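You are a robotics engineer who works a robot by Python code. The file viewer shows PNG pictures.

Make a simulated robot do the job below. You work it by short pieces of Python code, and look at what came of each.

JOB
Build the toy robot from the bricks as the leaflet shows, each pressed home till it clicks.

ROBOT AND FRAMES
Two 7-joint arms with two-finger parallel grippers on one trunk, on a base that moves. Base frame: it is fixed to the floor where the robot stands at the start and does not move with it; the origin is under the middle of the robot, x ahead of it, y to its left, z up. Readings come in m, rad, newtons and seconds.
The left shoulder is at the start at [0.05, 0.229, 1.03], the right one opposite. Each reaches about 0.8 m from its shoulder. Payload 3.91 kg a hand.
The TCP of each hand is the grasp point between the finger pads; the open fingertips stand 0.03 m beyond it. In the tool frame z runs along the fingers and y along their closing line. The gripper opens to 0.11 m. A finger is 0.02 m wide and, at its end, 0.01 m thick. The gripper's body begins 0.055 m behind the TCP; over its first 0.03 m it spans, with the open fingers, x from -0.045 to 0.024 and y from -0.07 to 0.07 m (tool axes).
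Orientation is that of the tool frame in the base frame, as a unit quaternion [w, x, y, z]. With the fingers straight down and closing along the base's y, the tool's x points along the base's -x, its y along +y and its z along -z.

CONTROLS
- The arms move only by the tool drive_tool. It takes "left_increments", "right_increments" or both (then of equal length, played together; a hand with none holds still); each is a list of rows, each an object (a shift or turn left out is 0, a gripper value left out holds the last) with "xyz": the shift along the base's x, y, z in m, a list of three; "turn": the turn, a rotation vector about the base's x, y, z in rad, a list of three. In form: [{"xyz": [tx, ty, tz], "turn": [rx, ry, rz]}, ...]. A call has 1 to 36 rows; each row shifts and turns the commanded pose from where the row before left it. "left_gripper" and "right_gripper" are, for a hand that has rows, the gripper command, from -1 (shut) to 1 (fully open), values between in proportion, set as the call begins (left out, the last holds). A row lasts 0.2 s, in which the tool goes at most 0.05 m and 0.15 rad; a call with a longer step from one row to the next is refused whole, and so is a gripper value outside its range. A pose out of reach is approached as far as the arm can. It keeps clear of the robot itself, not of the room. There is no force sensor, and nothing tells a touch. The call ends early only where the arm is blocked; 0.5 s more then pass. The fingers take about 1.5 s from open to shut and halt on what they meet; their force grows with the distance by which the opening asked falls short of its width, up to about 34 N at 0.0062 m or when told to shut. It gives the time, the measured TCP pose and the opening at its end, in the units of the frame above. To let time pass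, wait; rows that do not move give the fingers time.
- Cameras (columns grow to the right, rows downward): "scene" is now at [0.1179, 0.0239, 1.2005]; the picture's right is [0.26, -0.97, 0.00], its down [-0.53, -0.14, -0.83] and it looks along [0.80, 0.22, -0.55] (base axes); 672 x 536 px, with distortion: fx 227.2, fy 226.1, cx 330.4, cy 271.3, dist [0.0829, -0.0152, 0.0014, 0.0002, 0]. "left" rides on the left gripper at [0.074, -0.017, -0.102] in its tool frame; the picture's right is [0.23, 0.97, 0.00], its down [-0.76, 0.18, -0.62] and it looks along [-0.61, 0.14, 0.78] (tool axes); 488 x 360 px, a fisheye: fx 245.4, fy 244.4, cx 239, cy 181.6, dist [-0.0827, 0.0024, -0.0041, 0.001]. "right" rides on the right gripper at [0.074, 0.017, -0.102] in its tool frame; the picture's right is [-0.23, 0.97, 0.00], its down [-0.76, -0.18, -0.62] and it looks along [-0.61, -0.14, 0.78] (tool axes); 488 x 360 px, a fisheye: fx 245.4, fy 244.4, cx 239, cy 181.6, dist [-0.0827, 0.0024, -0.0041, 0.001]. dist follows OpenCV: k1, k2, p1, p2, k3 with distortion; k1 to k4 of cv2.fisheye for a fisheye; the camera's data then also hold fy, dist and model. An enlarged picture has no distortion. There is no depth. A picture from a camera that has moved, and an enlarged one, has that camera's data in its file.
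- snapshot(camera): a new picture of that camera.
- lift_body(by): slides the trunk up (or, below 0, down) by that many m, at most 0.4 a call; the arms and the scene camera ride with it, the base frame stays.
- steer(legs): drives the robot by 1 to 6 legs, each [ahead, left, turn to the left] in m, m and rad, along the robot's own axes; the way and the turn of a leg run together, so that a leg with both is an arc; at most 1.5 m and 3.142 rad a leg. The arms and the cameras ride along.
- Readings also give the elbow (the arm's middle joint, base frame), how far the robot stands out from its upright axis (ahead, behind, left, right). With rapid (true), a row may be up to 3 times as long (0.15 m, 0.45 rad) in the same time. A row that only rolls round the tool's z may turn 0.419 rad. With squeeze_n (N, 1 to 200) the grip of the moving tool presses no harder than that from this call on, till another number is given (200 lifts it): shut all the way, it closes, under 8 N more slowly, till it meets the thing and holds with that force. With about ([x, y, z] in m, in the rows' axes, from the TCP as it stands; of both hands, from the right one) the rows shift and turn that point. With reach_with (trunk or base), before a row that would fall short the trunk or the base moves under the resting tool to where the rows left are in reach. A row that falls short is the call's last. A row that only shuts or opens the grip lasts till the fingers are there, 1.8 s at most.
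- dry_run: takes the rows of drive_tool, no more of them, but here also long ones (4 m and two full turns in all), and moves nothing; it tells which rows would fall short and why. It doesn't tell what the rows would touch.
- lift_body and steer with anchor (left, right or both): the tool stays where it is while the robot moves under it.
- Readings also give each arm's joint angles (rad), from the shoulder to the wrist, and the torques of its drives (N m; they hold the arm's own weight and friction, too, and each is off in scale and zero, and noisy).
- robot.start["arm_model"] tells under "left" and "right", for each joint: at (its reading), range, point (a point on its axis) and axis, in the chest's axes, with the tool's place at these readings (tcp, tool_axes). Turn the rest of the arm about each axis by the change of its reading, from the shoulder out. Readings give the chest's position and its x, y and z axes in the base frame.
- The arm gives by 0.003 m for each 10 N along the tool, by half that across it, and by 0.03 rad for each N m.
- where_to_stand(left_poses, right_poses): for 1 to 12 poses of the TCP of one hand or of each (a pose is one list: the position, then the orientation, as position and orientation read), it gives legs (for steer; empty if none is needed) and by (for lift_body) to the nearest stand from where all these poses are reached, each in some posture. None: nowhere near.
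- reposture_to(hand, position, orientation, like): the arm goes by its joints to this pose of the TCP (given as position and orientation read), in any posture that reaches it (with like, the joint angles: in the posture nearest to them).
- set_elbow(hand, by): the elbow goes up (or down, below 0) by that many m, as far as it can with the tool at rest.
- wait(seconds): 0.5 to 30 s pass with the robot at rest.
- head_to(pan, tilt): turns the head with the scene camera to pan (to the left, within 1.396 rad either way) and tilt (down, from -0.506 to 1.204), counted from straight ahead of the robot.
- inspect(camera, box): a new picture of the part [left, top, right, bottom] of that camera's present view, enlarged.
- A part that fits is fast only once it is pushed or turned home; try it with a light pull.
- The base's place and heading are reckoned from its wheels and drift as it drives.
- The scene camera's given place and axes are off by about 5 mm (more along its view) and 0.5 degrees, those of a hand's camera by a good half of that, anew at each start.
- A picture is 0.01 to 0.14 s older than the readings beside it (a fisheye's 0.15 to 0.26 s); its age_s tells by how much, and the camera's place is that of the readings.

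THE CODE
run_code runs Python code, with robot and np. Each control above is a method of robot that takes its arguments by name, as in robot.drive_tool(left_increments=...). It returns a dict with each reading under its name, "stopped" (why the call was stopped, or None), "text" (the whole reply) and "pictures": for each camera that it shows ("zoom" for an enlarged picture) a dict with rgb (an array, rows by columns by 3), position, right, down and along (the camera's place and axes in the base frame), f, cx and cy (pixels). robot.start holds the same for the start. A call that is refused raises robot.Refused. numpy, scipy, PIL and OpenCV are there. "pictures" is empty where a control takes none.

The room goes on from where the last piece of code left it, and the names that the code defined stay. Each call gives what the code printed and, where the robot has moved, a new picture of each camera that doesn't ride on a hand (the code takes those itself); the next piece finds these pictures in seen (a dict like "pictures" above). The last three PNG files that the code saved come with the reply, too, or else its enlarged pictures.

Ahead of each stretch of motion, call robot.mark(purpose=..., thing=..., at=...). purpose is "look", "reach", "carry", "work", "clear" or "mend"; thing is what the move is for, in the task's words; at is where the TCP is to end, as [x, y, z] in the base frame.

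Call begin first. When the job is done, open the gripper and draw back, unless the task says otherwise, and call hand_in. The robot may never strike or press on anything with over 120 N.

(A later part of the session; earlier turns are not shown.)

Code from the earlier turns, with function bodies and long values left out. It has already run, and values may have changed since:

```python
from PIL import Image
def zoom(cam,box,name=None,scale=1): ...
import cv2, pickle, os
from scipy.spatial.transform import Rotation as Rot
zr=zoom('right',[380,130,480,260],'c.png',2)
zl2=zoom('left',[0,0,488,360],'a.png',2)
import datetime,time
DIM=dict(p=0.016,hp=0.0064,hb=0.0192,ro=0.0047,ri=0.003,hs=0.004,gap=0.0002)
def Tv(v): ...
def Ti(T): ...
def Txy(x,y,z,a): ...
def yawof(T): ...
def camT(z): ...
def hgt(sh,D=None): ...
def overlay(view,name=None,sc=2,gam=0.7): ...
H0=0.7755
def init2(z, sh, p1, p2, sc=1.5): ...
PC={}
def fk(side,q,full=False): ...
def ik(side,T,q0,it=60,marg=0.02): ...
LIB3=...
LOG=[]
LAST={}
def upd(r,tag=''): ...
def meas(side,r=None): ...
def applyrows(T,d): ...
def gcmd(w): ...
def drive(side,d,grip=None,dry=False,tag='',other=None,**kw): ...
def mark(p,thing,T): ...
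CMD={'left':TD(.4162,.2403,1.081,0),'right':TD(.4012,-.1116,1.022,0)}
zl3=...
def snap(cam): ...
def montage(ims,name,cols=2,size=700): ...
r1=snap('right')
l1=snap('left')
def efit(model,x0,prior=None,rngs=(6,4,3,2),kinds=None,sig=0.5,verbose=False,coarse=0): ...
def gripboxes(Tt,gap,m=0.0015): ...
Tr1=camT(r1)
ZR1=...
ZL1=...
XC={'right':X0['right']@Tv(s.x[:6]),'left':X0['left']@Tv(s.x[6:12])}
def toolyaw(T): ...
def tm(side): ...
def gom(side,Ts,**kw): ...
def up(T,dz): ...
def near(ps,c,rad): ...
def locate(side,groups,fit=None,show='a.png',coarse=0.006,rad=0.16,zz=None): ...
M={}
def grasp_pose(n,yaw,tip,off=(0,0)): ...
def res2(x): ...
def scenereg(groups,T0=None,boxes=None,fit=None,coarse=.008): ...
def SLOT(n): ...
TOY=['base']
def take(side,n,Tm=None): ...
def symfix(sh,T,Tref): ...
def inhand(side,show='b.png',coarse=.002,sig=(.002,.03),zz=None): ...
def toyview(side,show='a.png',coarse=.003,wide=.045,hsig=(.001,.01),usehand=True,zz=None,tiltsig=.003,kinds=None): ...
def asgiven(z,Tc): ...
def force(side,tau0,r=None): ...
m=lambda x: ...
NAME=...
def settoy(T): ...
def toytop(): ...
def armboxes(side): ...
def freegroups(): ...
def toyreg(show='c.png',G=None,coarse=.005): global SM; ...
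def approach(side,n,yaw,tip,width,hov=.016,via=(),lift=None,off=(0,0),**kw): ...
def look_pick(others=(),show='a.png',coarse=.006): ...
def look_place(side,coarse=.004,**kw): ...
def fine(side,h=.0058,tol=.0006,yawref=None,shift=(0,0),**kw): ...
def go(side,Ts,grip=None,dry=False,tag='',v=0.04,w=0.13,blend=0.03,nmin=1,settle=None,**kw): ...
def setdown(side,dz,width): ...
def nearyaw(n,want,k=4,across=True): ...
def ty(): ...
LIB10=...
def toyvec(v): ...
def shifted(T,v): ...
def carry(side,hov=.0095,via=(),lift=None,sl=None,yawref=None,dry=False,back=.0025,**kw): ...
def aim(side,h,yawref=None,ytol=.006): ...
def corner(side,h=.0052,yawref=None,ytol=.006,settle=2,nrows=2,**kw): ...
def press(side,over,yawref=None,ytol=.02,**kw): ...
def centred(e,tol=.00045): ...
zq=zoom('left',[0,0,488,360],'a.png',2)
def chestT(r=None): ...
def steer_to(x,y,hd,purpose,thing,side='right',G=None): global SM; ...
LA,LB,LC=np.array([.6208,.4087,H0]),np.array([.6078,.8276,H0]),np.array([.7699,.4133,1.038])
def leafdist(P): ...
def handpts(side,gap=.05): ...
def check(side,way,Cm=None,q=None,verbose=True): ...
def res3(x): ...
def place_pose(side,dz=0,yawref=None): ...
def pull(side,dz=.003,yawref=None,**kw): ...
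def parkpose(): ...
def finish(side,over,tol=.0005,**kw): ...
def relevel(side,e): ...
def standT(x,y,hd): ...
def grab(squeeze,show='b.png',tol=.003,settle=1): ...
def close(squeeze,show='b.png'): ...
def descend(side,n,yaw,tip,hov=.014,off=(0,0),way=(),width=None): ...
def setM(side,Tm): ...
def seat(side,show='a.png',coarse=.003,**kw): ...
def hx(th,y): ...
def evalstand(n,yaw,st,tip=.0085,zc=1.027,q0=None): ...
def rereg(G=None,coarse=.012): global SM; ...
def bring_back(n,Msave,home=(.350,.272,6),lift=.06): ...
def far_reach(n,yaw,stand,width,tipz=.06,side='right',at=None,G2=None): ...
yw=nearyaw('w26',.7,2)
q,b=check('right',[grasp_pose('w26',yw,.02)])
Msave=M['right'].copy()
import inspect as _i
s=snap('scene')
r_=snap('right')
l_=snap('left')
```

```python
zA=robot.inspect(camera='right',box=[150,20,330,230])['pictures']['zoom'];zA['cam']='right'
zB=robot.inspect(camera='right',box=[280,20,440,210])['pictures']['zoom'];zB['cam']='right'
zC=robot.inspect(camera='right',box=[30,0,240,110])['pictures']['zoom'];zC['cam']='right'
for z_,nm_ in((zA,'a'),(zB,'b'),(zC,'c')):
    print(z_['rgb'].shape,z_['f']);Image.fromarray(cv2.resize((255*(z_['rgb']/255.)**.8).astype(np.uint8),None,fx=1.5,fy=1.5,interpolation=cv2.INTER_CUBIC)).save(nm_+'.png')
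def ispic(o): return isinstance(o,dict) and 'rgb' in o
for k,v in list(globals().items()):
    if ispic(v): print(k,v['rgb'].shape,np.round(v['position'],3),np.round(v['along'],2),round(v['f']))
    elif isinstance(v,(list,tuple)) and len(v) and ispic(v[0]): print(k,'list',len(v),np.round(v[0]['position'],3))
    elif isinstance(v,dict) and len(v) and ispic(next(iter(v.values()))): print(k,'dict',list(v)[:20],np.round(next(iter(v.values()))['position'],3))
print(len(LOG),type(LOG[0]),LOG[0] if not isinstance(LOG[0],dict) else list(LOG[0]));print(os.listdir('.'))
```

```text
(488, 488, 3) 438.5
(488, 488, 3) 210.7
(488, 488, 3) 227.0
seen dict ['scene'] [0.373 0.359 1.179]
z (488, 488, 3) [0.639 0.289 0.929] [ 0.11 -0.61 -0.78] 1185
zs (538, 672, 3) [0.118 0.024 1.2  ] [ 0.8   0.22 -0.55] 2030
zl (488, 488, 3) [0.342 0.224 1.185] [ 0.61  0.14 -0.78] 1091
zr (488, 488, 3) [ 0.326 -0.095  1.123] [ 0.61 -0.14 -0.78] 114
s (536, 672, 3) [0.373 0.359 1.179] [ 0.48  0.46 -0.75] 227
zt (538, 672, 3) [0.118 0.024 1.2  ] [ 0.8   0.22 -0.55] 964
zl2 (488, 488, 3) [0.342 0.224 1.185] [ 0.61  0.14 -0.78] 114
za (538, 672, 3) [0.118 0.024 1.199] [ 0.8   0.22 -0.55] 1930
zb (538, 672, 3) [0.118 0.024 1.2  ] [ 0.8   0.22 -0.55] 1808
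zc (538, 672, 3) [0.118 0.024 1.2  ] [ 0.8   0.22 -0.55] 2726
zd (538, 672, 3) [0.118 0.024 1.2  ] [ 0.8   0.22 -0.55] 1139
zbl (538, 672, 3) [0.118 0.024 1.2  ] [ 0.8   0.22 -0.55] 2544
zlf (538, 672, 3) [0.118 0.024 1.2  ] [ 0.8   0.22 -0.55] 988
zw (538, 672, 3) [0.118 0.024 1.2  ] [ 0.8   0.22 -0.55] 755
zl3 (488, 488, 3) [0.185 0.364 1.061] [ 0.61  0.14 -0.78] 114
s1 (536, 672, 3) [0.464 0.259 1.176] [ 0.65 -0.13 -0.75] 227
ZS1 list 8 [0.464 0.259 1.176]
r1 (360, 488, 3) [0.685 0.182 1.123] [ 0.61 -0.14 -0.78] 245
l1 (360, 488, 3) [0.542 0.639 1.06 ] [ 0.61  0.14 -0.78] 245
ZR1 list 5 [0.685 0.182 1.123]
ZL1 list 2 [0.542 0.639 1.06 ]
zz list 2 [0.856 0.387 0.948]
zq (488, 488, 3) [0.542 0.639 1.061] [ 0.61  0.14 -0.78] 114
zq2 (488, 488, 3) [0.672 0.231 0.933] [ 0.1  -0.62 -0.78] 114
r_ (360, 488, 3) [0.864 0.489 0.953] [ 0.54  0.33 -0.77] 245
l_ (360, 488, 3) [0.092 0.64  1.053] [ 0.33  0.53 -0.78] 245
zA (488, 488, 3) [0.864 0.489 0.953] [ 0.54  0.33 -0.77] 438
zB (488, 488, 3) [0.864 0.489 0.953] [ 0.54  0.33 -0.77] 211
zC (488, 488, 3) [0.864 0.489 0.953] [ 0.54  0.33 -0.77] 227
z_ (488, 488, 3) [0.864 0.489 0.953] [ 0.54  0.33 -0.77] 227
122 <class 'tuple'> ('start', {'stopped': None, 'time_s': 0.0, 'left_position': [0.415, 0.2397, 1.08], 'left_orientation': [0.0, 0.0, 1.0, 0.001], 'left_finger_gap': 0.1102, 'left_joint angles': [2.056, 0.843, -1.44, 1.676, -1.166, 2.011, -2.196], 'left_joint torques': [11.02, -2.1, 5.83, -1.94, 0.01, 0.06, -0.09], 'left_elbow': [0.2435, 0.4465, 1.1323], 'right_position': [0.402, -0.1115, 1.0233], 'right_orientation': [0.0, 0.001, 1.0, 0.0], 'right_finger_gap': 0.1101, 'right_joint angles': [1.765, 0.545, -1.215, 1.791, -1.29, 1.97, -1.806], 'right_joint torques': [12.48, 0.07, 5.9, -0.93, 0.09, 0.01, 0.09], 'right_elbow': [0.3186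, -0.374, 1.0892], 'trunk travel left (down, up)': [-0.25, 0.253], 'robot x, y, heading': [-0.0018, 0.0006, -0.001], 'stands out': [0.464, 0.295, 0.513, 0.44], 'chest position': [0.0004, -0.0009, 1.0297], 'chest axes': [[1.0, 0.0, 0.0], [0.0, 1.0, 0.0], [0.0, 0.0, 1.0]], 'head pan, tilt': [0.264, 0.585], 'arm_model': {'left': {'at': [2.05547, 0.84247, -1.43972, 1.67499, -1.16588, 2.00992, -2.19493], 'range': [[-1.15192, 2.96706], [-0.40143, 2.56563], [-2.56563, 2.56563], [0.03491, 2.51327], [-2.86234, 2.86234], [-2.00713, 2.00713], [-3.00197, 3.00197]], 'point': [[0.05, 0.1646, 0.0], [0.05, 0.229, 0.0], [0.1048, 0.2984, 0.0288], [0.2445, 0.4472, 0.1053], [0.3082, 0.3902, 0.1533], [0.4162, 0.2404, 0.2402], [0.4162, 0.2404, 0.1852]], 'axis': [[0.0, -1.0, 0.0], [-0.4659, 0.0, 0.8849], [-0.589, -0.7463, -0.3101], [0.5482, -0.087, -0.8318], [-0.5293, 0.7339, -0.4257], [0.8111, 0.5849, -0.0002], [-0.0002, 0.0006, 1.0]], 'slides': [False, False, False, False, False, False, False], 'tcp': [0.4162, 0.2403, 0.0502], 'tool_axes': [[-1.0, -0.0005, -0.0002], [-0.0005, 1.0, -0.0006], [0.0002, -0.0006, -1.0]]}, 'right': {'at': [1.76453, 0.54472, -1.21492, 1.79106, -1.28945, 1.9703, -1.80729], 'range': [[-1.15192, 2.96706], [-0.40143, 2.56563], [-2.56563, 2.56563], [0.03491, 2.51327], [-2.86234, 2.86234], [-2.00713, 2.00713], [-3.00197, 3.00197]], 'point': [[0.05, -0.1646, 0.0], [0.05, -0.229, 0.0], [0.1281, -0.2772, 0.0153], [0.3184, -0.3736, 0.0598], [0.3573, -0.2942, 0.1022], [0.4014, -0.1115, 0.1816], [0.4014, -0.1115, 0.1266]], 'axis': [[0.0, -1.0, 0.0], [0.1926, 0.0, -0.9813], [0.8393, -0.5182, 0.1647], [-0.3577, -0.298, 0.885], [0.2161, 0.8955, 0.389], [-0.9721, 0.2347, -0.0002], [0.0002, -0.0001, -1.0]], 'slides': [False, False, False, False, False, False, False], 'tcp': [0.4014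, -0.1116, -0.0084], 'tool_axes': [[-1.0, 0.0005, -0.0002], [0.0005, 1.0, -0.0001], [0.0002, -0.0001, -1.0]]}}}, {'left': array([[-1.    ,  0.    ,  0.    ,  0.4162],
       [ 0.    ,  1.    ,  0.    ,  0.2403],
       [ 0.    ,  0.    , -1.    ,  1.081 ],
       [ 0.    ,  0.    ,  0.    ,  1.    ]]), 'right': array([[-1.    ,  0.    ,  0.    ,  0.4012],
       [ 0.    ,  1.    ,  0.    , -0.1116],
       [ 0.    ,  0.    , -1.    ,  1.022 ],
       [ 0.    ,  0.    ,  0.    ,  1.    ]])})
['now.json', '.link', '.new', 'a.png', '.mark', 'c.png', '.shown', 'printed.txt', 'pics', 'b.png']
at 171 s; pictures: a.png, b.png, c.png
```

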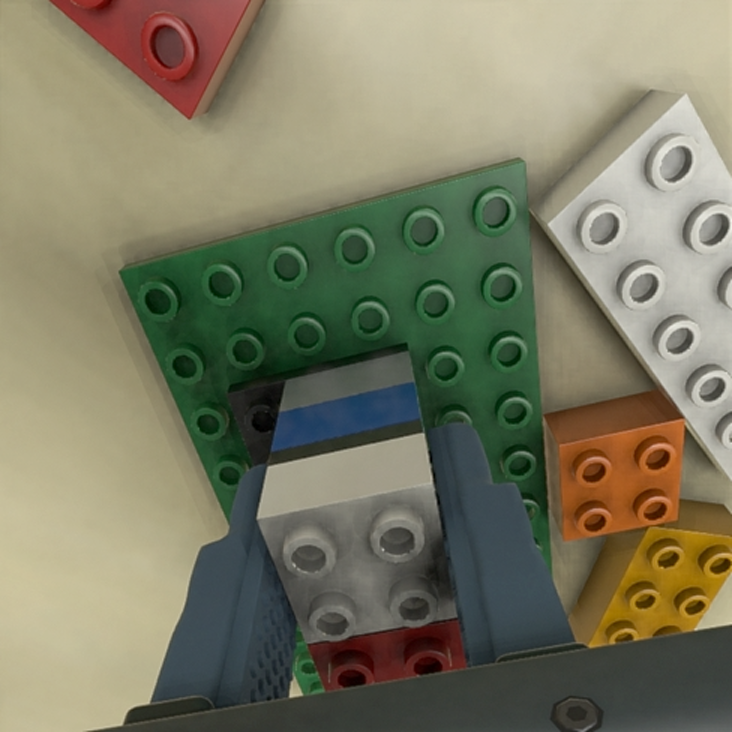

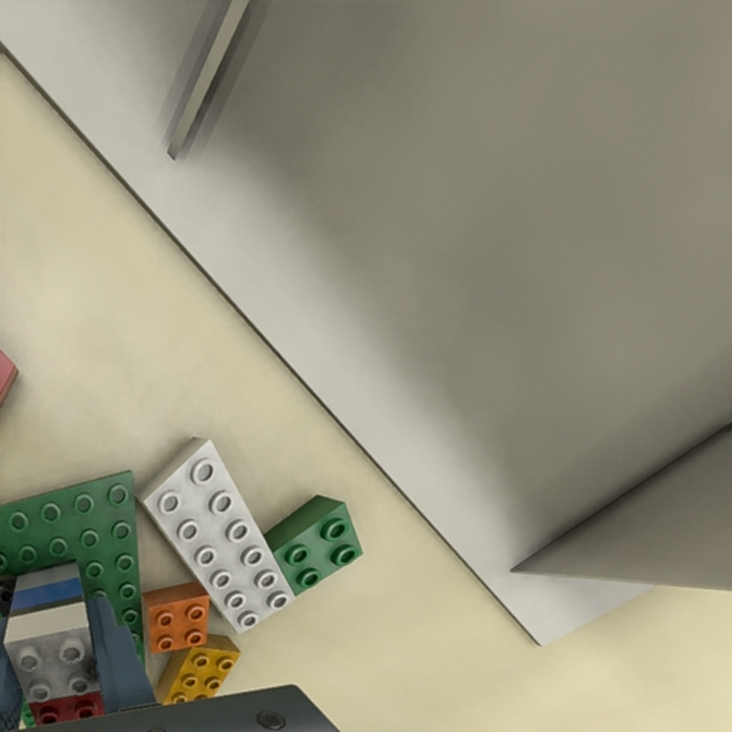

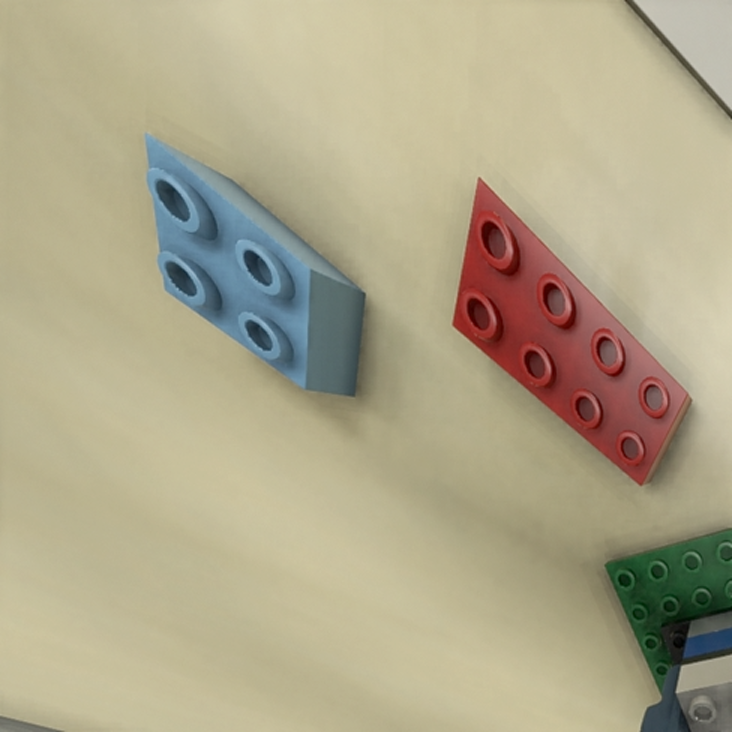

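```python
import copy
PC0=copy.deepcopy(PC)
print(type(Msave)); M['right']=Msave.copy()
T0=Ti(M['right'])@meas('right');X=XC['right'];print(T0,np.degrees(toolyaw(T0)))
# toy in the tool frame: white2 under the TCP
def guess(yaw): 
    return Txy(T0[0,3],T0[1,3],H0,yaw)@Txy(.032,0,0,0)
B0=guess(toolyaw(T0))
TS=[(PC[n]['sh'],SLOT(n) if n!='base' else np.eye(4)) for n in TOY]
def m(x):
    B=B0@Tv(x);return [(z,T0@X,[(sh,B@S,1) for sh,S in TS],gripboxes(T0,.0318,.001)) for z in (zA,)]
x,info=efit(m,np.zeros(6),prior=lambda x:x/np.r_[.01,.01,.01,.03,.03,.05],coarse=.006,rngs=(8,5,3,2))
print(np.round(x*1e3,2),info['n'],info['med'],info['inl'],info['per'])
overlay(m(x)[0],'a.png');Bnow=B0@Tv(x);print(Bnow,np.degrees(yawof(Bnow)));print('toy in tool',Ti(T0)@Bnow)
Image.fromarray(cv2.resize((255*(r1['rgb']/255.)**.8).astype(np.uint8),None,fx=2.5,fy=2.5,interpolation=cv2.INTER_CUBIC)).save('b.png')
montage([(255*(z['rgb']/255.)**.8).astype(np.uint8) for z in ZR1+ZL1+[zq,zl2,zl3,zr,l1]],'c.png',cols=4,size=450)
print(os.listdir('pics')[:10],len(os.listdir('pics')))
```

```text
<class 'numpy.ndarray'>
[[-0.7136 -0.7005  0.0085  0.9327]
 [-0.7004  0.7137  0.0057  0.5311]
 [-0.01   -0.0019 -0.9999  0.8453]
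 [ 0.      0.      0.      1.    ]] 44.46409431100926
[-1.71 -0.1  -1.29 -0.93  5.1   1.19] 1504 0.3 0.93 [(0, 0, 899, 0.93), (0, 2, 136, 0.9), (0, 4, 78, 1.0), (0, 6, 70, 0.97), (0, 7, 54, 0.93), (0, 9, 33, 0.88), (0, 10, 234, 0.95)]
[[ 0.7128 -0.7013  0.003   0.9544]
 [ 0.7013  0.7129  0.0042  0.5522]
 [-0.0051 -0.0009  1.      0.7742]
 [ 0.      0.      0.      1.    ]] 44.53234258052811
toy in tool [[-0.9999  0.0012 -0.0151 -0.0296]
 [ 0.0012  1.     -0.001   0.    ]
 [ 0.0151 -0.001  -0.9999  0.0714]
 [ 0.      0.      0.      1.    ]]
['011_zoom.png', '001_scene.png', '408_zoom.png', '090_scene.png', '176_zoom.json', '477_zoom.json', '196_zoom.json', '277_zoom.json', '336_scene.png', '316_zoom.json'] 866
at 171 s; pictures: a.png, b.png, c.png
```

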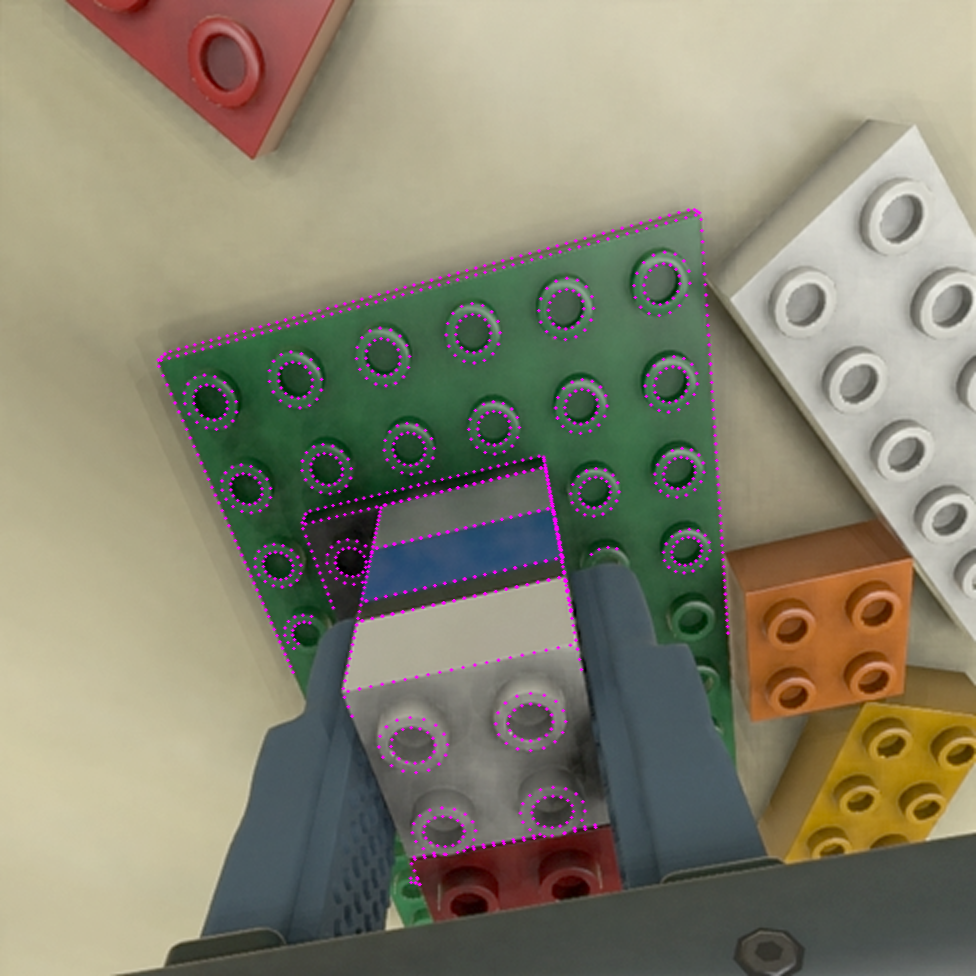

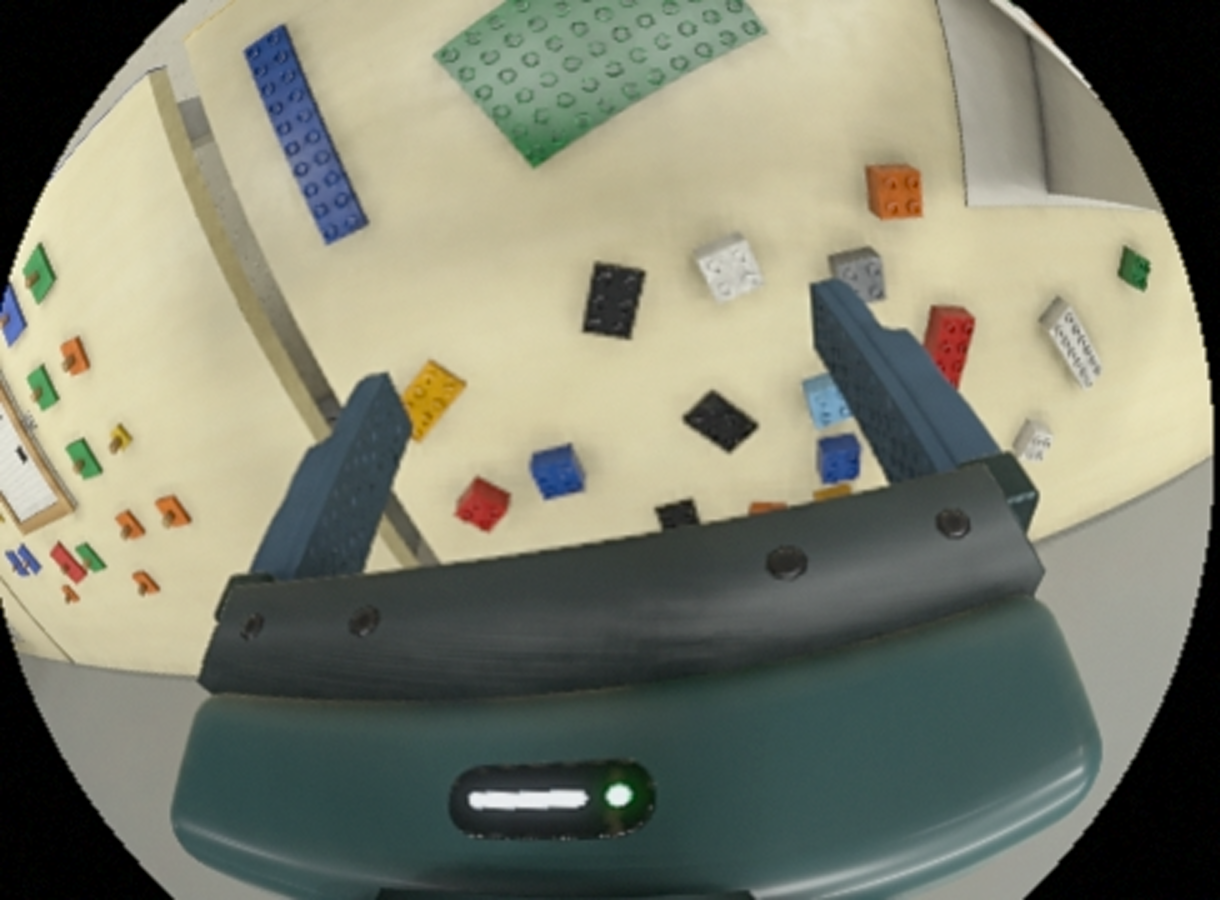

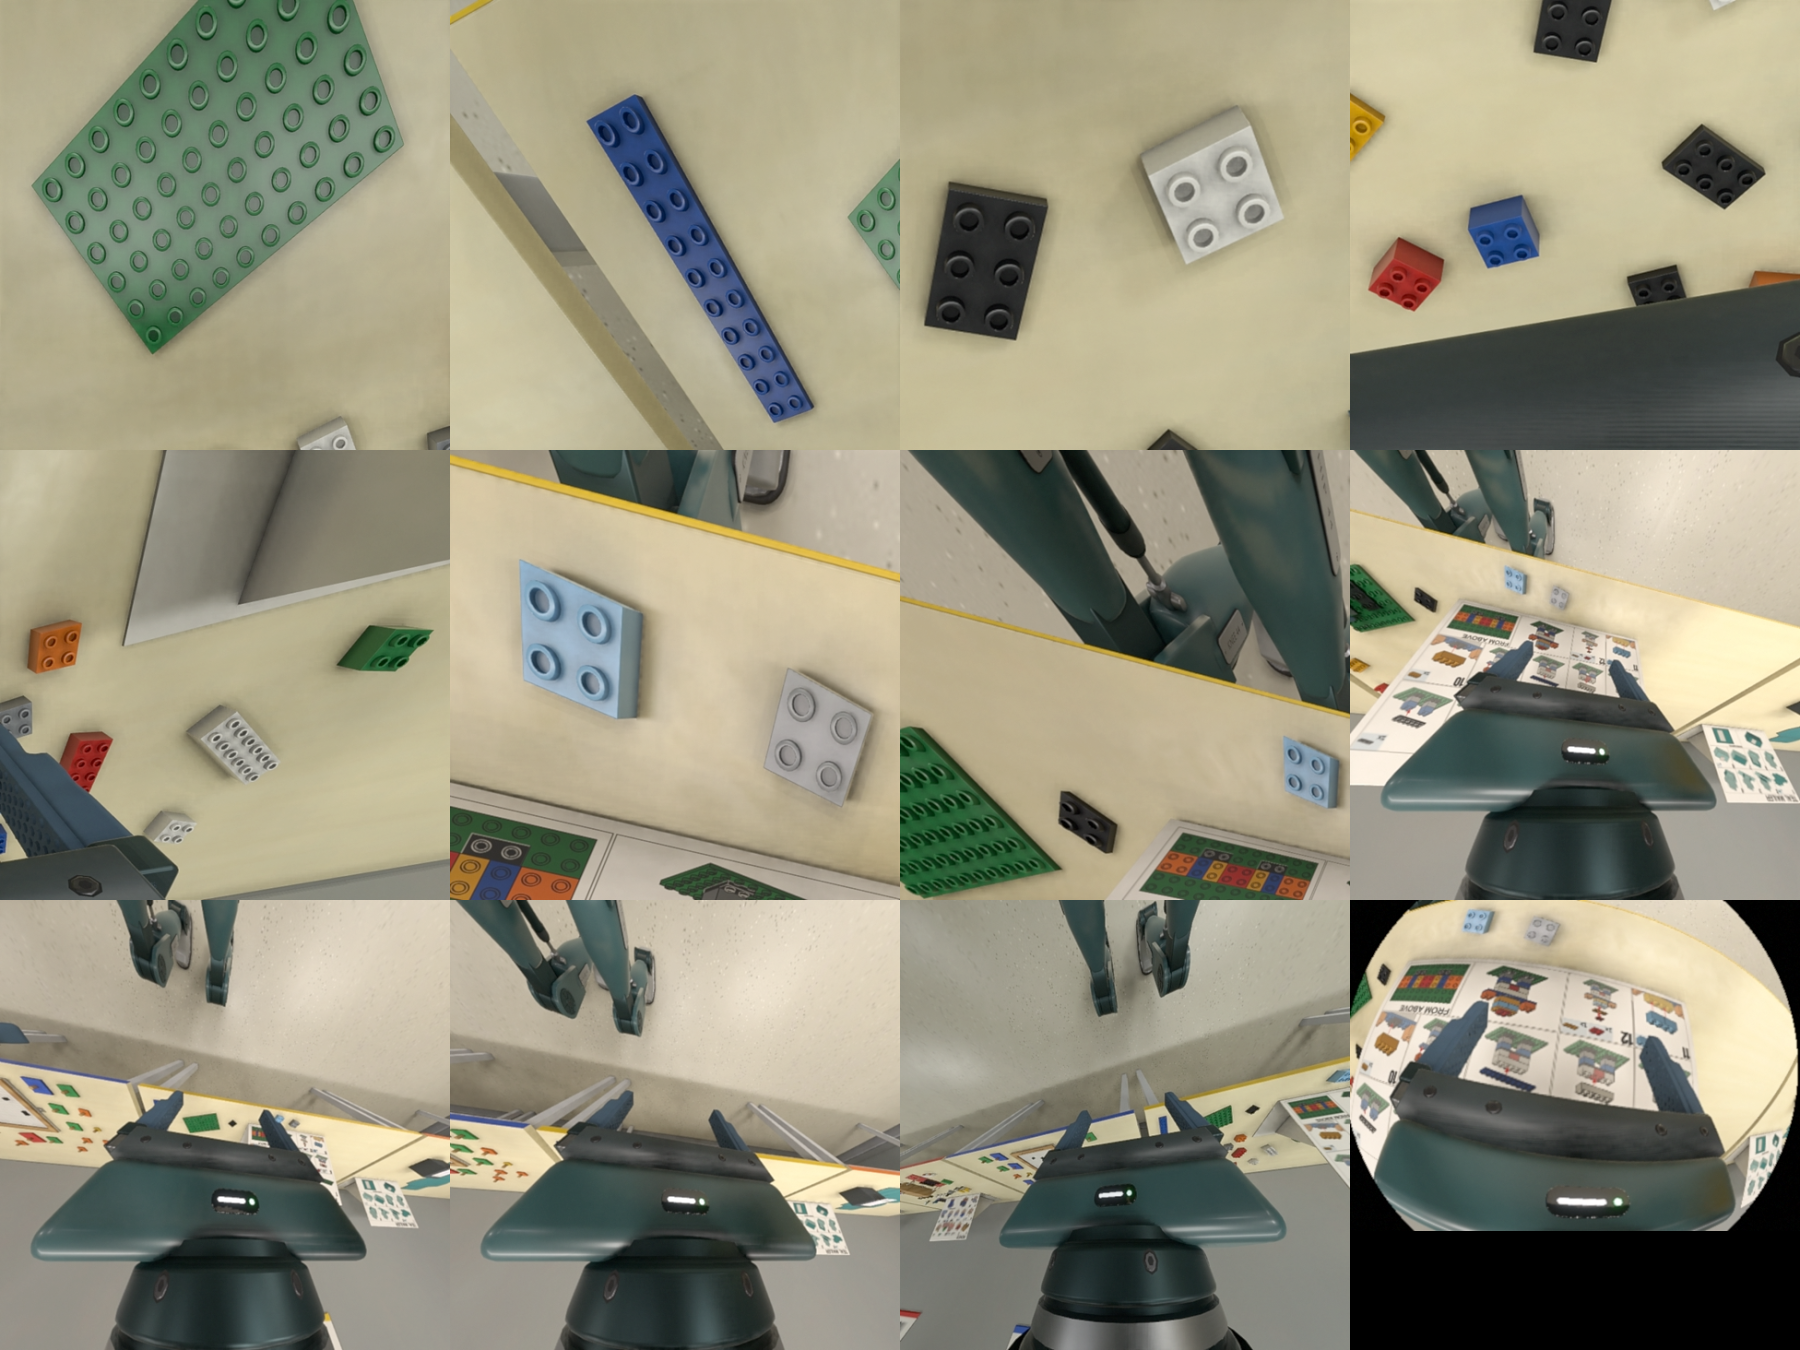

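```python
import dis
def init2b(z,Tc,sh,p1,p2,sc):
    """p1,p2: two stud tops (first and last of one row, or diagonal for row index given) -> returns the points on the stud plane"""
    h=H0+hgt(sh)+DIM['hs'];out=[]
    for p in (p1,p2):
        u,v=np.array(p)/sc;d=Tc[:3,:3]@np.array([(u-z['cx'])/z['f'],(v-z['cy'])/z['f'],1]);out.append(Tc[:3,3]+d*(h-Tc[2,3])/d[2])
    return out
def fromdiag(z,Tc,sh,p1,p2,sc):
    """p1,p2 diagonal corner studs; tries both diagonals' senses and returns both poses"""
    a,b=init2b(z,Tc,sh,p1,p2,sc);c=(a+b)/2;t=np.arctan2(*(b-a)[1::-1]);k=np.arctan2(sh[1]-1,sh[0]-1)
    print('diag len',np.linalg.norm(b-a),'want',np.hypot(sh[0]-1,sh[1]-1)*.016)
    return [Txy(c[0],c[1],H0,t-s*k) for s in (1,-1)]
def fitone(z,Tc,sh,Ts,occ=(),boxes=(),coarse=.004):
    best=None
    for T in Ts:
        m=lambda x:[(z,Tc,[(sh,T@Txy(x[0],x[1],0,x[2]),1)]+[(s,t,0) for s,t in occ],list(boxes))]
        x,info=efit(m,np.zeros(3),prior=lambda x:x/np.array([.01,.01,.2]),coarse=coarse,rngs=(8,5,3,2))
        sc=info['inl']*info['n']
        if best is None or sc>best[0]: best=(sc,T@Txy(x[0],x[1],0,x[2]),info)
    print('  fit',np.round(best[1][:2,3],4),round(np.degrees(yawof(best[1])),1),best[2]['n'],best[2]['med'],best[2]['inl']);return best[1]
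zo=ZR1[4];print(Tr1,camT(zo))
Tco=Tr1 if Tr1.shape==(4,4) else None
g0=fitone(zo,Tco,(2,2,'b'),fromdiag(zo,Tco,(2,2,'b'),(394,662-450),(418,635-450),450/488))
# present view: tool pose such that the toy is flat on the table
Bflat=Txy(Bnow[0,3],Bnow[1,3],H0,yawof(Bnow));Tnow=Bflat@Ti(Bnow)@T0;Tc=Tnow@X;print(Tnow)
NEW={}
NEW['w26']=fitone(zB,Tc,(6,2,'b'),fromdiag(zB,Tc,(6,2,'b'),(168,502),(277,599),1.5))
NEW['green']=fitone(zB,Tc,(2,2,'b'),fromdiag(zB,Tc,(2,2,'b'),(297,553),(346,553),1.5))
NEW['or1']=fitone(zA,Tc,(2,2,'b'),fromdiag(zA,Tc,(2,2,'b'),(592,467),(655,509),1.5))
a,b=init2b(zA,Tc,(4,2,'b'),(667,556),(623,636),1.5);t=np.arctan2(*(b-a)[1::-1])
NEW['yel']=fitone(zA,Tc,(4,2,'b'),[Txy(a[0],a[1],H0,t)@Txy(.024,s*.008,0,0) for s in(1,-1)],boxes=gripboxes(Tnow,.0318))
NEW['red24']=fitone(zC,Tc,(4,2,'b'),fromdiag(zC,Tc,(4,2,'b'),(498,241),(631,447),1.5))
NEW['lb1']=fitone(zC,Tc,(2,2,'b'),fromdiag(zC,Tc,(2,2,'b'),(178,200),(260,333),1.5))
ps=[((2,2,'b') if n=='green' else PC[n]['sh'],T,1) for n,T in NEW.items()]
montage([overlay((z,Tc,ps,gripboxes(Tnow,.0318))) for z in (zA,zB,zC)]+[overlay((zo,Tco,[((2,2,'b'),g0,1)]+[(PC0[n]['sh'],PC0[n]['T'],1) for n in('w26','or2','red24')],[]))],'a.png',cols=2,size=900)
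```

```text
[[ 0.2263  0.7609  0.6081  0.6847]
 [ 0.9741 -0.1769 -0.141   0.1816]
 [ 0.0003  0.6242 -0.7812  1.123 ]
 [ 0.      0.      0.      1.    ]] [[ 0.2263  0.7609  0.6081  0.6847]
 [ 0.9741 -0.1769 -0.141   0.1816]
 [ 0.0003  0.6242 -0.7812  1.123 ]
 [ 0.      0.      0.      1.    ]]
diag len 0.01981586135186664 want 0.022627416997969524
  fit [0.852  0.6215] 125.0 174 0.78 0.61
[[-0.7136 -0.7005  0.0115  0.9325]
 [-0.7004  0.7137  0.0099  0.5308]
 [-0.0151 -0.001  -0.9999  0.8465]
 [ 0.      0.      0.      1.    ]]
diag len 0.08054944895546626 want 0.08158431221748455
  fit [0.8671 0.5885] 76.1 730 0.28 0.92
diag len 0.023252207002750703 want 0.022627416997969524
  fit [0.844 0.626] 76.1 288 0.24 0.91
diag len 0.02384423113513513 want 0.022627416997969524
  fit [0.908  0.5976] 44.8 308 0.21 0.96
  fit [0.9368 0.6415] 22.7 201 0.22 0.92
diag len 0.049681255518322726 want 0.05059644256269407
  fit [0.8734 0.4382] 83.1 478 0.28 0.93
diag len 0.022002487313040178 want 0.022627416997969524
  fit [0.907  0.3529] -9.0 301 0.33 0.97
at 171 s; pictures: a.png
```

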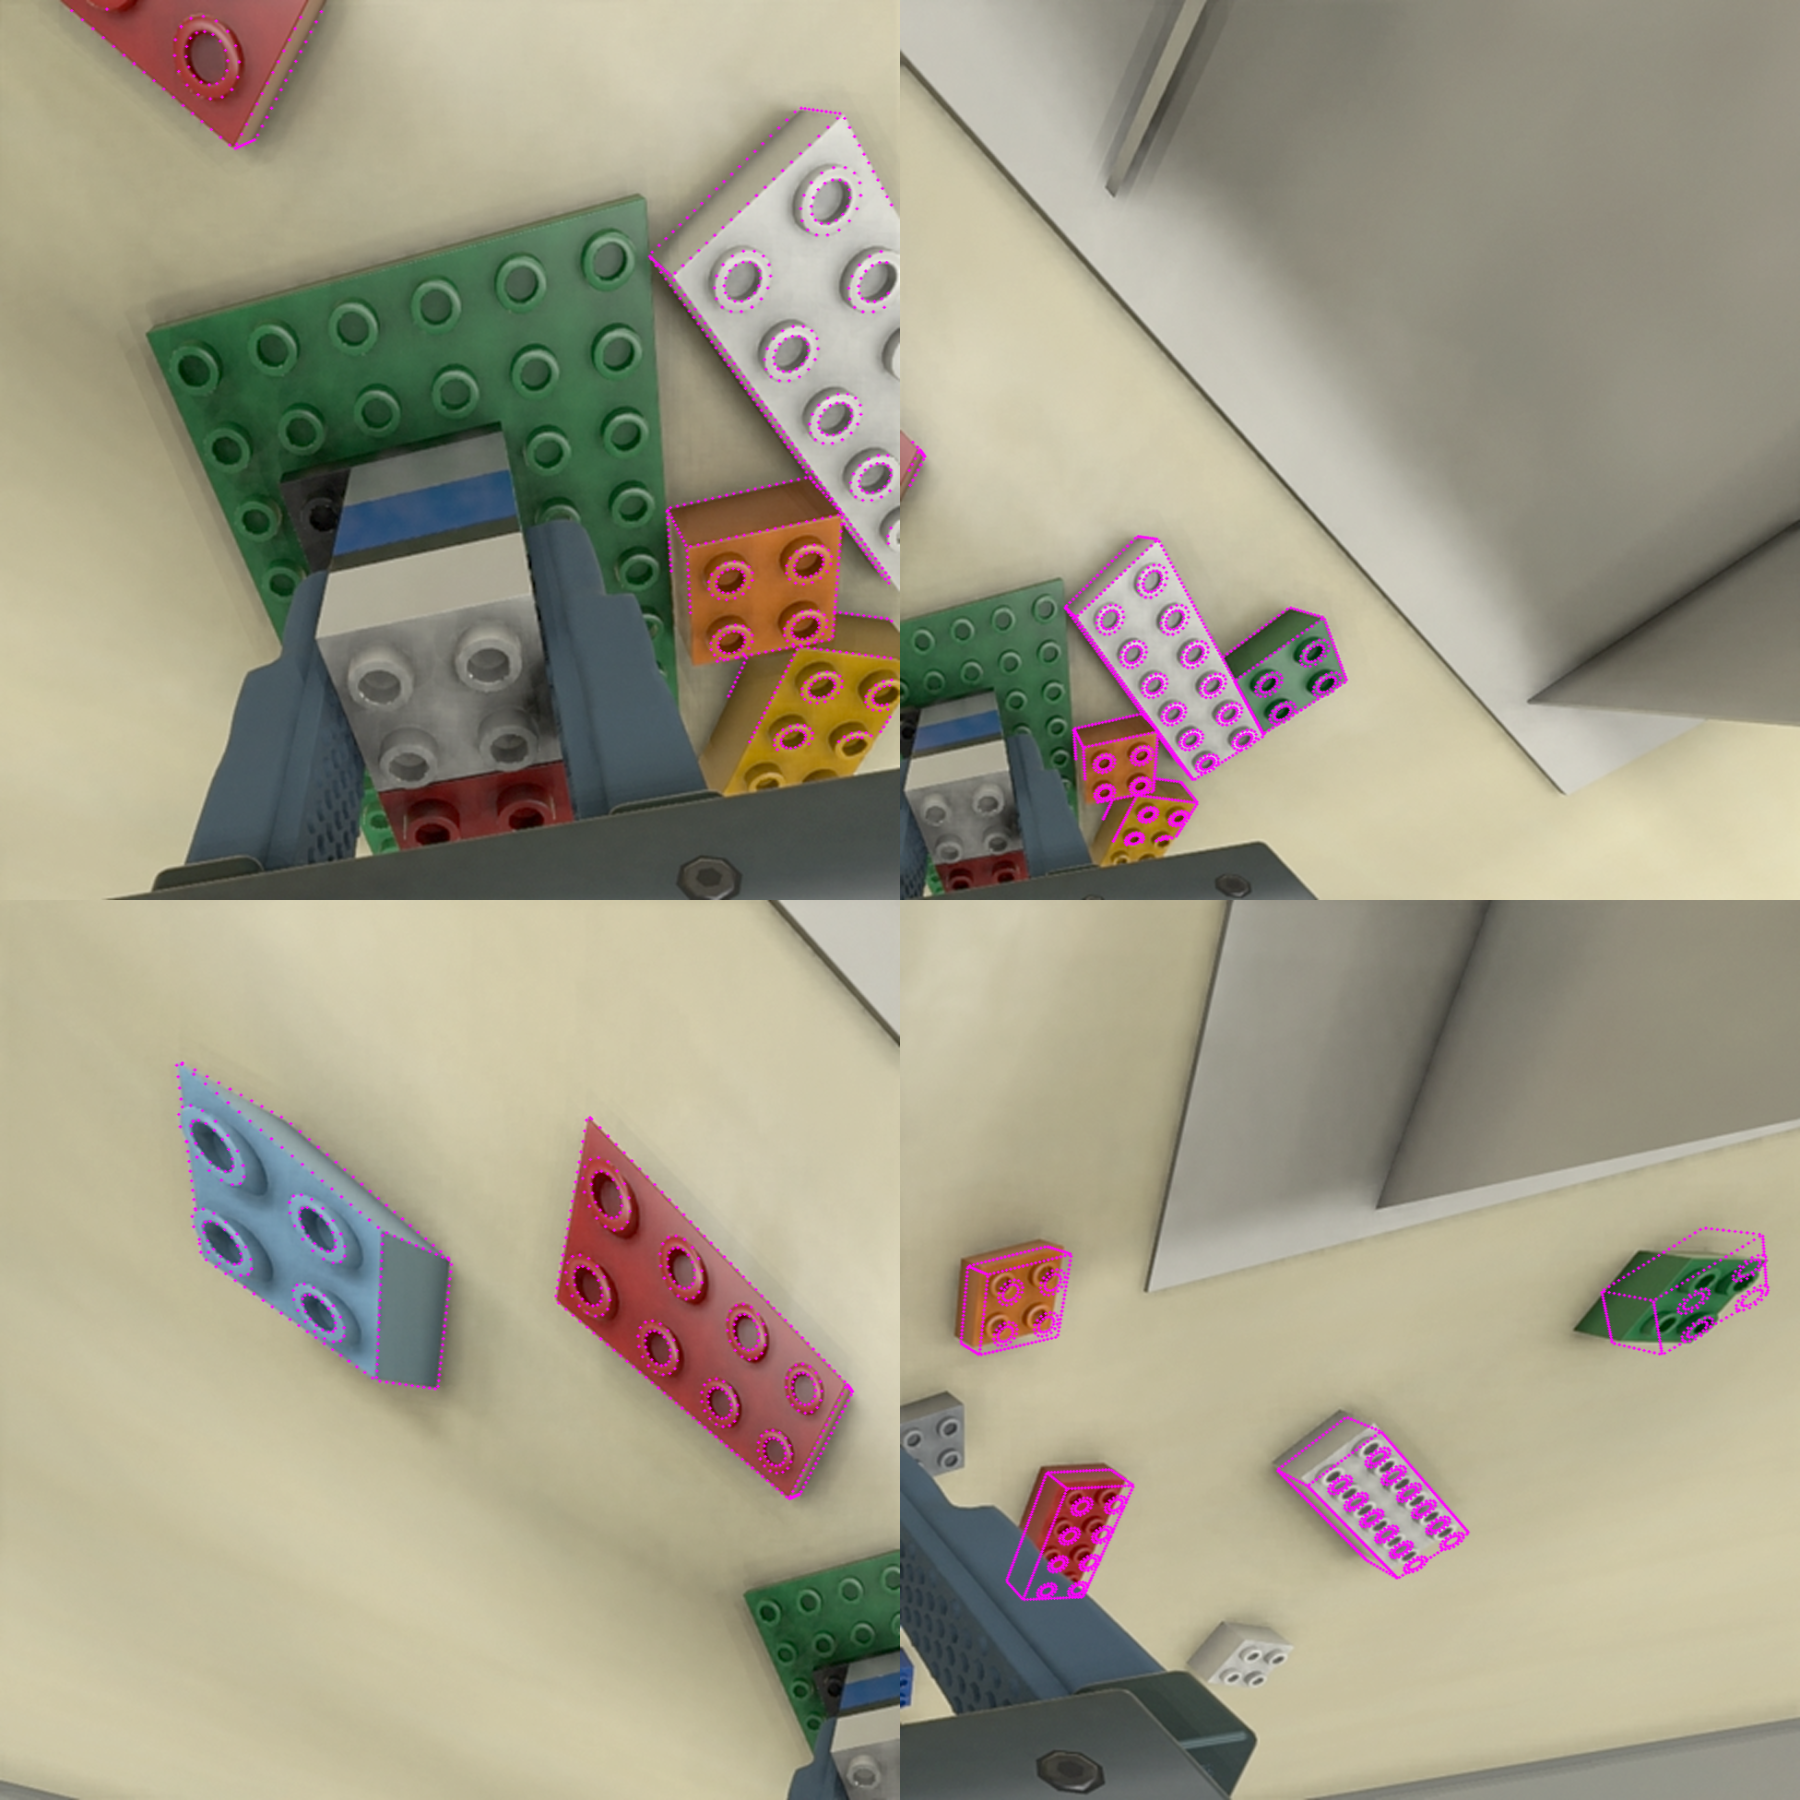

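```python
ref=[(PC0[n]['sh'],PC0[n]['T'],1) for n in('w26','or2','red24')]
bxo=gripboxes(Tr1@Ti(X),.11)
m=lambda x:[(zo,Tr1@Tv(x),ref,bxo)]
x,info=efit(m,np.zeros(6),prior=lambda x:x/np.r_[.004,.004,.004,.008,.008,.008],coarse=.008,rngs=(8,5,3,2));print(x,info['inl'],info['n']);Tco=Tr1@Tv(x)
sc=900/488
st=init2b(zo,Tco,(2,2,'b'),(1665-900,1323-900),(1745-900,1277-900),sc)+init2b(zo,Tco,(2,2,'b'),(1708-900,1281-900),(1699-900,1326-900),sc);print(np.round(st,4))
c=np.mean(st,0)
g0=fitone(zo,Tco,(2,2,'b'),[Txy(c[0],c[1],H0,np.radians(a)) for a in range(0,90,10)],coarse=0)
im=overlay((zo,Tco,ref+[((2,2,'b'),g0,1)],bxo),sc=4);Image.fromarray(im[600:1500,500:]).save('a.png')
```

```text
[ 0.0021  0.0007 -0.0005 -0.0054  0.0012  0.0043] 0.89 1254
[[0.8629 0.6113 0.7988]
 [0.85   0.6309 0.7988]
 [0.8482 0.6173 0.7988]
 [0.8676 0.6261 0.7988]]
  fit [0.8577 0.6214] -14.4 298 0.38 0.95
at 171 s; pictures: a.png
```

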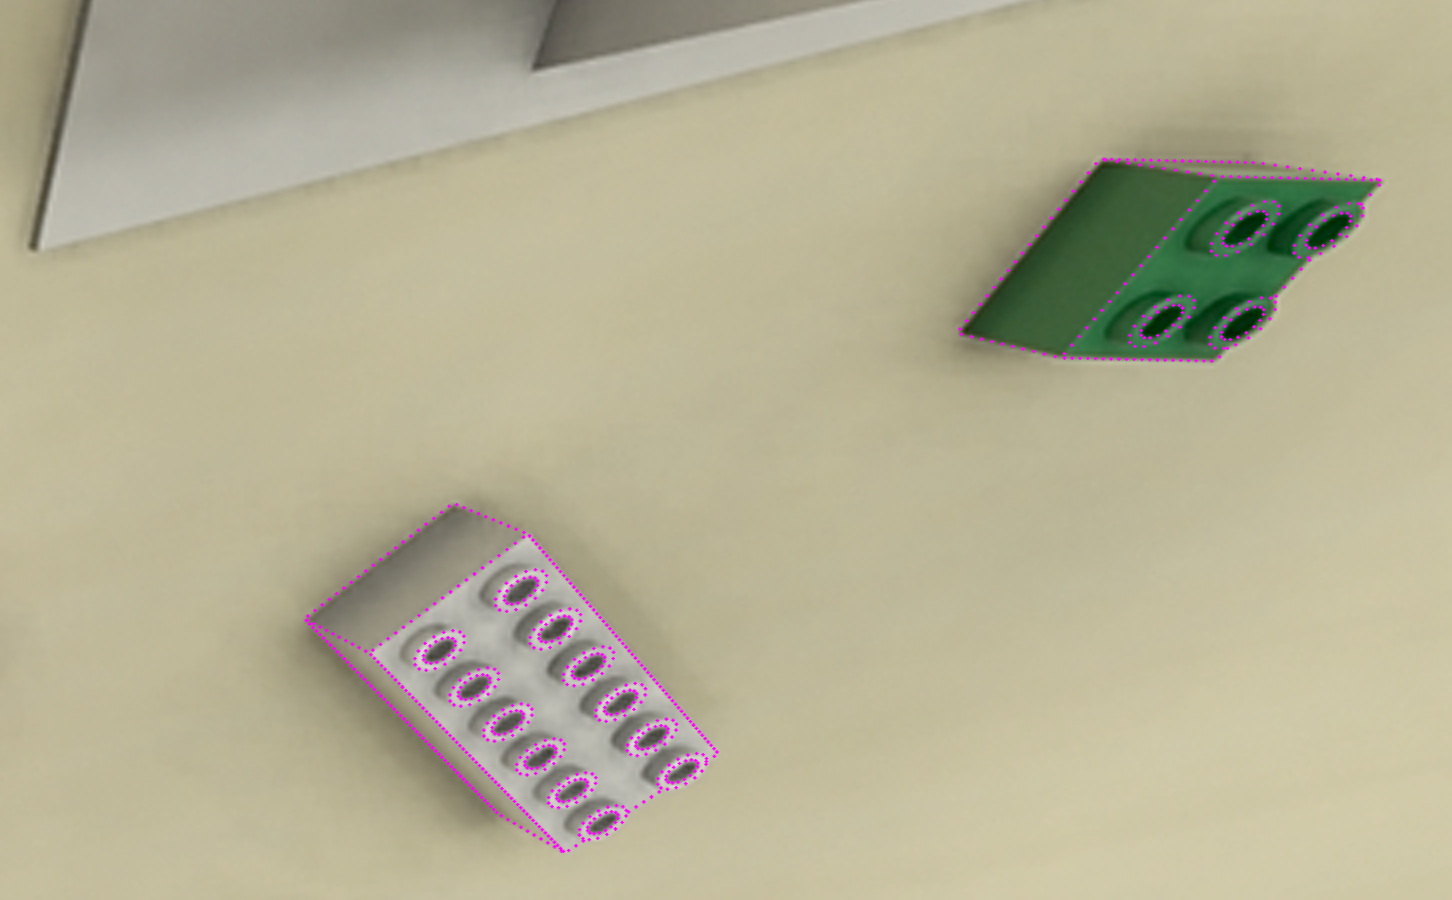

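```python
def rayp(z,Tc,p,sc):
    u,v=np.array(p)/sc;return Tc[:3,3],Tc[:3,:3]@np.array([(u-z['cx'])/z['f'],(v-z['cy'])/z['f'],1])
def onplane(z,Tc,p,sc,p0,n):
    o,d=rayp(z,Tc,p,sc);return o+d*((np.array(p0)-o)@n)/(d@n)
ez=np.array([0,0,1.]);ul=(LB-LA)/np.linalg.norm(LB-LA)
r1p=onplane(zB,Tc,(172,158),1.5,[0,0,H0+.002],ez);r2p=onplane(zB,Tc,(512,571),1.5,[0,0,H0+.002],ez)
print('rib feet',r1p,r2p,'foot corner',onplane(zB,Tc,(541,645),1.5,[0,0,H0+.002],ez),onplane(zB,Tc,(0,42),1.5,[0,0,H0+.002],ez))
print('rib2 edge',onplane(zB,Tc,(732,423),1.5,r2p,ul),'rib1 edge',onplane(zB,Tc,(238,0),1.5,r1p,ul))
r1o=onplane(zo,Tco,(1379-900,1208-900),900/488,[0,0,H0+.002],ez);print('rib1 old',r1o,onplane(zo,Tco,(1487-900,0),900/488,r1o,ul),'foot corner old',onplane(zo,Tco,(1146-900,1291-900),900/488,[0,0,H0+.002],ez))
zw_=robot.inspect(camera='right',box=[200,0,488,240])['pictures']['zoom'];Image.fromarray(cv2.resize(zw_['rgb'],None,fx=2,fy=2)).save('a.png')
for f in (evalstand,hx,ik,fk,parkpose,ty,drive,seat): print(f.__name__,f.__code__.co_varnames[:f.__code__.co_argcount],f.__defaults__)
print(LIB3[:300]);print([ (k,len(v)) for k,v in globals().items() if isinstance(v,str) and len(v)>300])
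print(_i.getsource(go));
for h in (45,55,61,70,80,90): print(h,[round(hx(h,y),3) for y in (.27,.35,.45)])
```

```text
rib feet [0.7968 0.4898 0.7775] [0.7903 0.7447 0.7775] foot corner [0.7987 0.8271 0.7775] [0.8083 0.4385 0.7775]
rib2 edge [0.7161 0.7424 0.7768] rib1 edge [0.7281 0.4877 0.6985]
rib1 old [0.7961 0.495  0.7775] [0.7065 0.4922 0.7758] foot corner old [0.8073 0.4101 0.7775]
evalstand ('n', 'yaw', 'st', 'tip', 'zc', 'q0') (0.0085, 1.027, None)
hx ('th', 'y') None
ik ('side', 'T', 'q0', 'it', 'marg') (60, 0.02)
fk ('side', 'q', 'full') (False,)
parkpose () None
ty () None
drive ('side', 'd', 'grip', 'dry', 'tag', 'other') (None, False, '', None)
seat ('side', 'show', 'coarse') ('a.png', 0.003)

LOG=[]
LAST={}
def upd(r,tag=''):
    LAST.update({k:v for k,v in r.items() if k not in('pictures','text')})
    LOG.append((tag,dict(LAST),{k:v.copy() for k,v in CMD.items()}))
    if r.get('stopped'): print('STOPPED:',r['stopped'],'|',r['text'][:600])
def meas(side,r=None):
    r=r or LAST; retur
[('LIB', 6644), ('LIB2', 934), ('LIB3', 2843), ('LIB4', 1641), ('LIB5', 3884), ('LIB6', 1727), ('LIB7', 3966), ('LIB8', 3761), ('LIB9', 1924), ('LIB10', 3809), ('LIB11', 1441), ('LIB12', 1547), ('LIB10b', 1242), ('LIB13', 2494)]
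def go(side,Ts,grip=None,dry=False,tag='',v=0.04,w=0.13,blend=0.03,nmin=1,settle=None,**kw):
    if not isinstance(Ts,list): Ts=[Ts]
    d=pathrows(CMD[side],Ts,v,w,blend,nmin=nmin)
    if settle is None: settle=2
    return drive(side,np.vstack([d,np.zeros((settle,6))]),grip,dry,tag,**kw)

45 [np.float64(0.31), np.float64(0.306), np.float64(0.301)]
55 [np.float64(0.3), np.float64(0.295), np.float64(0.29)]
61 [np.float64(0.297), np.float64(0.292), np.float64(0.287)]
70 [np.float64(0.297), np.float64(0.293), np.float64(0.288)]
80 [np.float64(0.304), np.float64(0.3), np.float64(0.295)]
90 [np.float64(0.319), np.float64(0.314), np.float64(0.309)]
at 171 s; pictures: a.png
```

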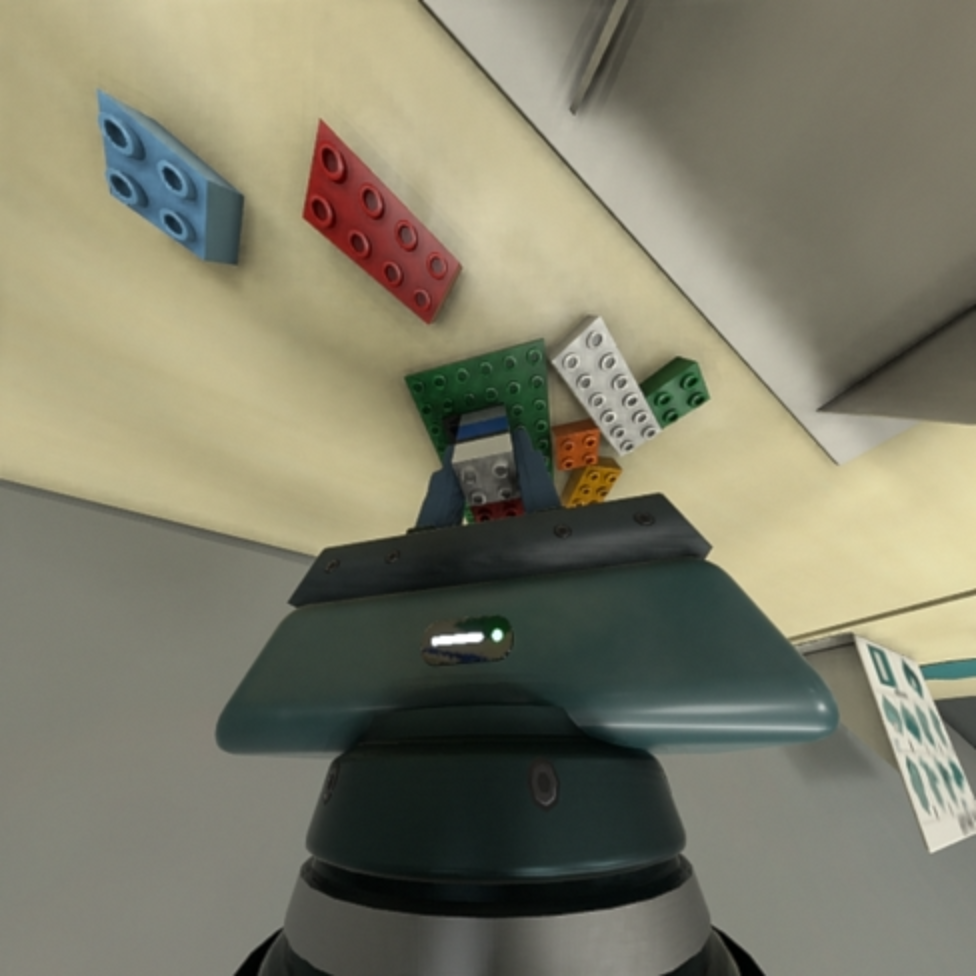

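```python
print('rib back edge',onplane(zw_,Tc,(976,425),2,r2p,ul))
PC['green']=dict(sh=(2,2,'b'),T=NEW['green']);NAME['green']='spare green 2x2 brick';NAME['red24']='spare red 2x4 brick';NAME['base']='toy robot on its green plate'
for n,T in NEW.items(): PC[n]['T']=T
PC0['green']=dict(sh=(2,2,'b'),T=g0)
HOME=Txy(.6717,.1899,H0,np.radians(-67.5))
settoy(Bflat);INH=Ti(Tnow)@Bflat
dev=meas('right')[:3,3]-CMD['right'][:3,3];away=-CMD['right'][:3,1]
rows=np.zeros((8,6));rows[0,:3]=[dev[0]*.7,dev[1]*.7,.004];rows[1,:3]=np.r_[dev[:2]*.3,.005]+away*.001
rows[2,:3]=np.r_[0,0,.008]+away*.002;rows[3,:3]=np.r_[0,0,.018]+away*.002;rows[4,2]=.024;rows[5,2]=.012
r=drive('right',rows,dry=True)
mark('mend',NAME['base'],applyrows(CMD['right'],rows))
r=drive('right',rows,grip=-1,squeeze_n=30,tag='lift build')
zA=robot.inspect(camera='right',box=[150,20,330,230])['pictures']['zoom'];zA['cam']='right'
zB=robot.inspect(camera='right',box=[280,60,440,220])['pictures']['zoom'];zB['cam']='right'
r_=snap('right');Image.fromarray(cv2.resize((255*(r_['rgb']/255.)**.8).astype(np.uint8),None,fx=2.6,fy=2.6,interpolation=cv2.INTER_CUBIC)).save('b.png')
def intool(z,H):
    m=lambda x:[(z,X,[(sh,H@Tv(x)@S,1) for sh,S in TS],gripboxes(np.eye(4),LAST['right_finger_gap'],.001))]
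    x,info=efit(m,np.zeros(6),prior=lambda x:x/np.r_[.004,.004,.004,.03,.03,.03],coarse=.003,rngs=(8,5,3,2))
    print(np.round(x*1e3,2),info['n'],info['med'],info['inl']);overlay(m(x)[0],'a.png');return H@Tv(x)
INH=intool(zA,INH);print(INH)
```

```text
rib back edge [0.7738 0.7442 0.8352]
dry 8 every row is in reach
lift build t 173.3 cmd [0.9331 0.5243 0.9123] meas-cmd mm [ 2.1 -6.3  0.8] mrad [-1.9 -0.7  5.9] gap 0.0312
[-0.02 -0.04  0.09 -0.44  1.39  0.37] 1488 0.29 0.94
[[-0.9999  0.0016 -0.0165 -0.0296]
 [ 0.0016  1.     -0.0005 -0.    ]
 [ 0.0165 -0.0006 -0.9999  0.0713]
 [ 0.      0.      0.      1.    ]]
at 173 s; pictures: scene, b.png, a.png
```

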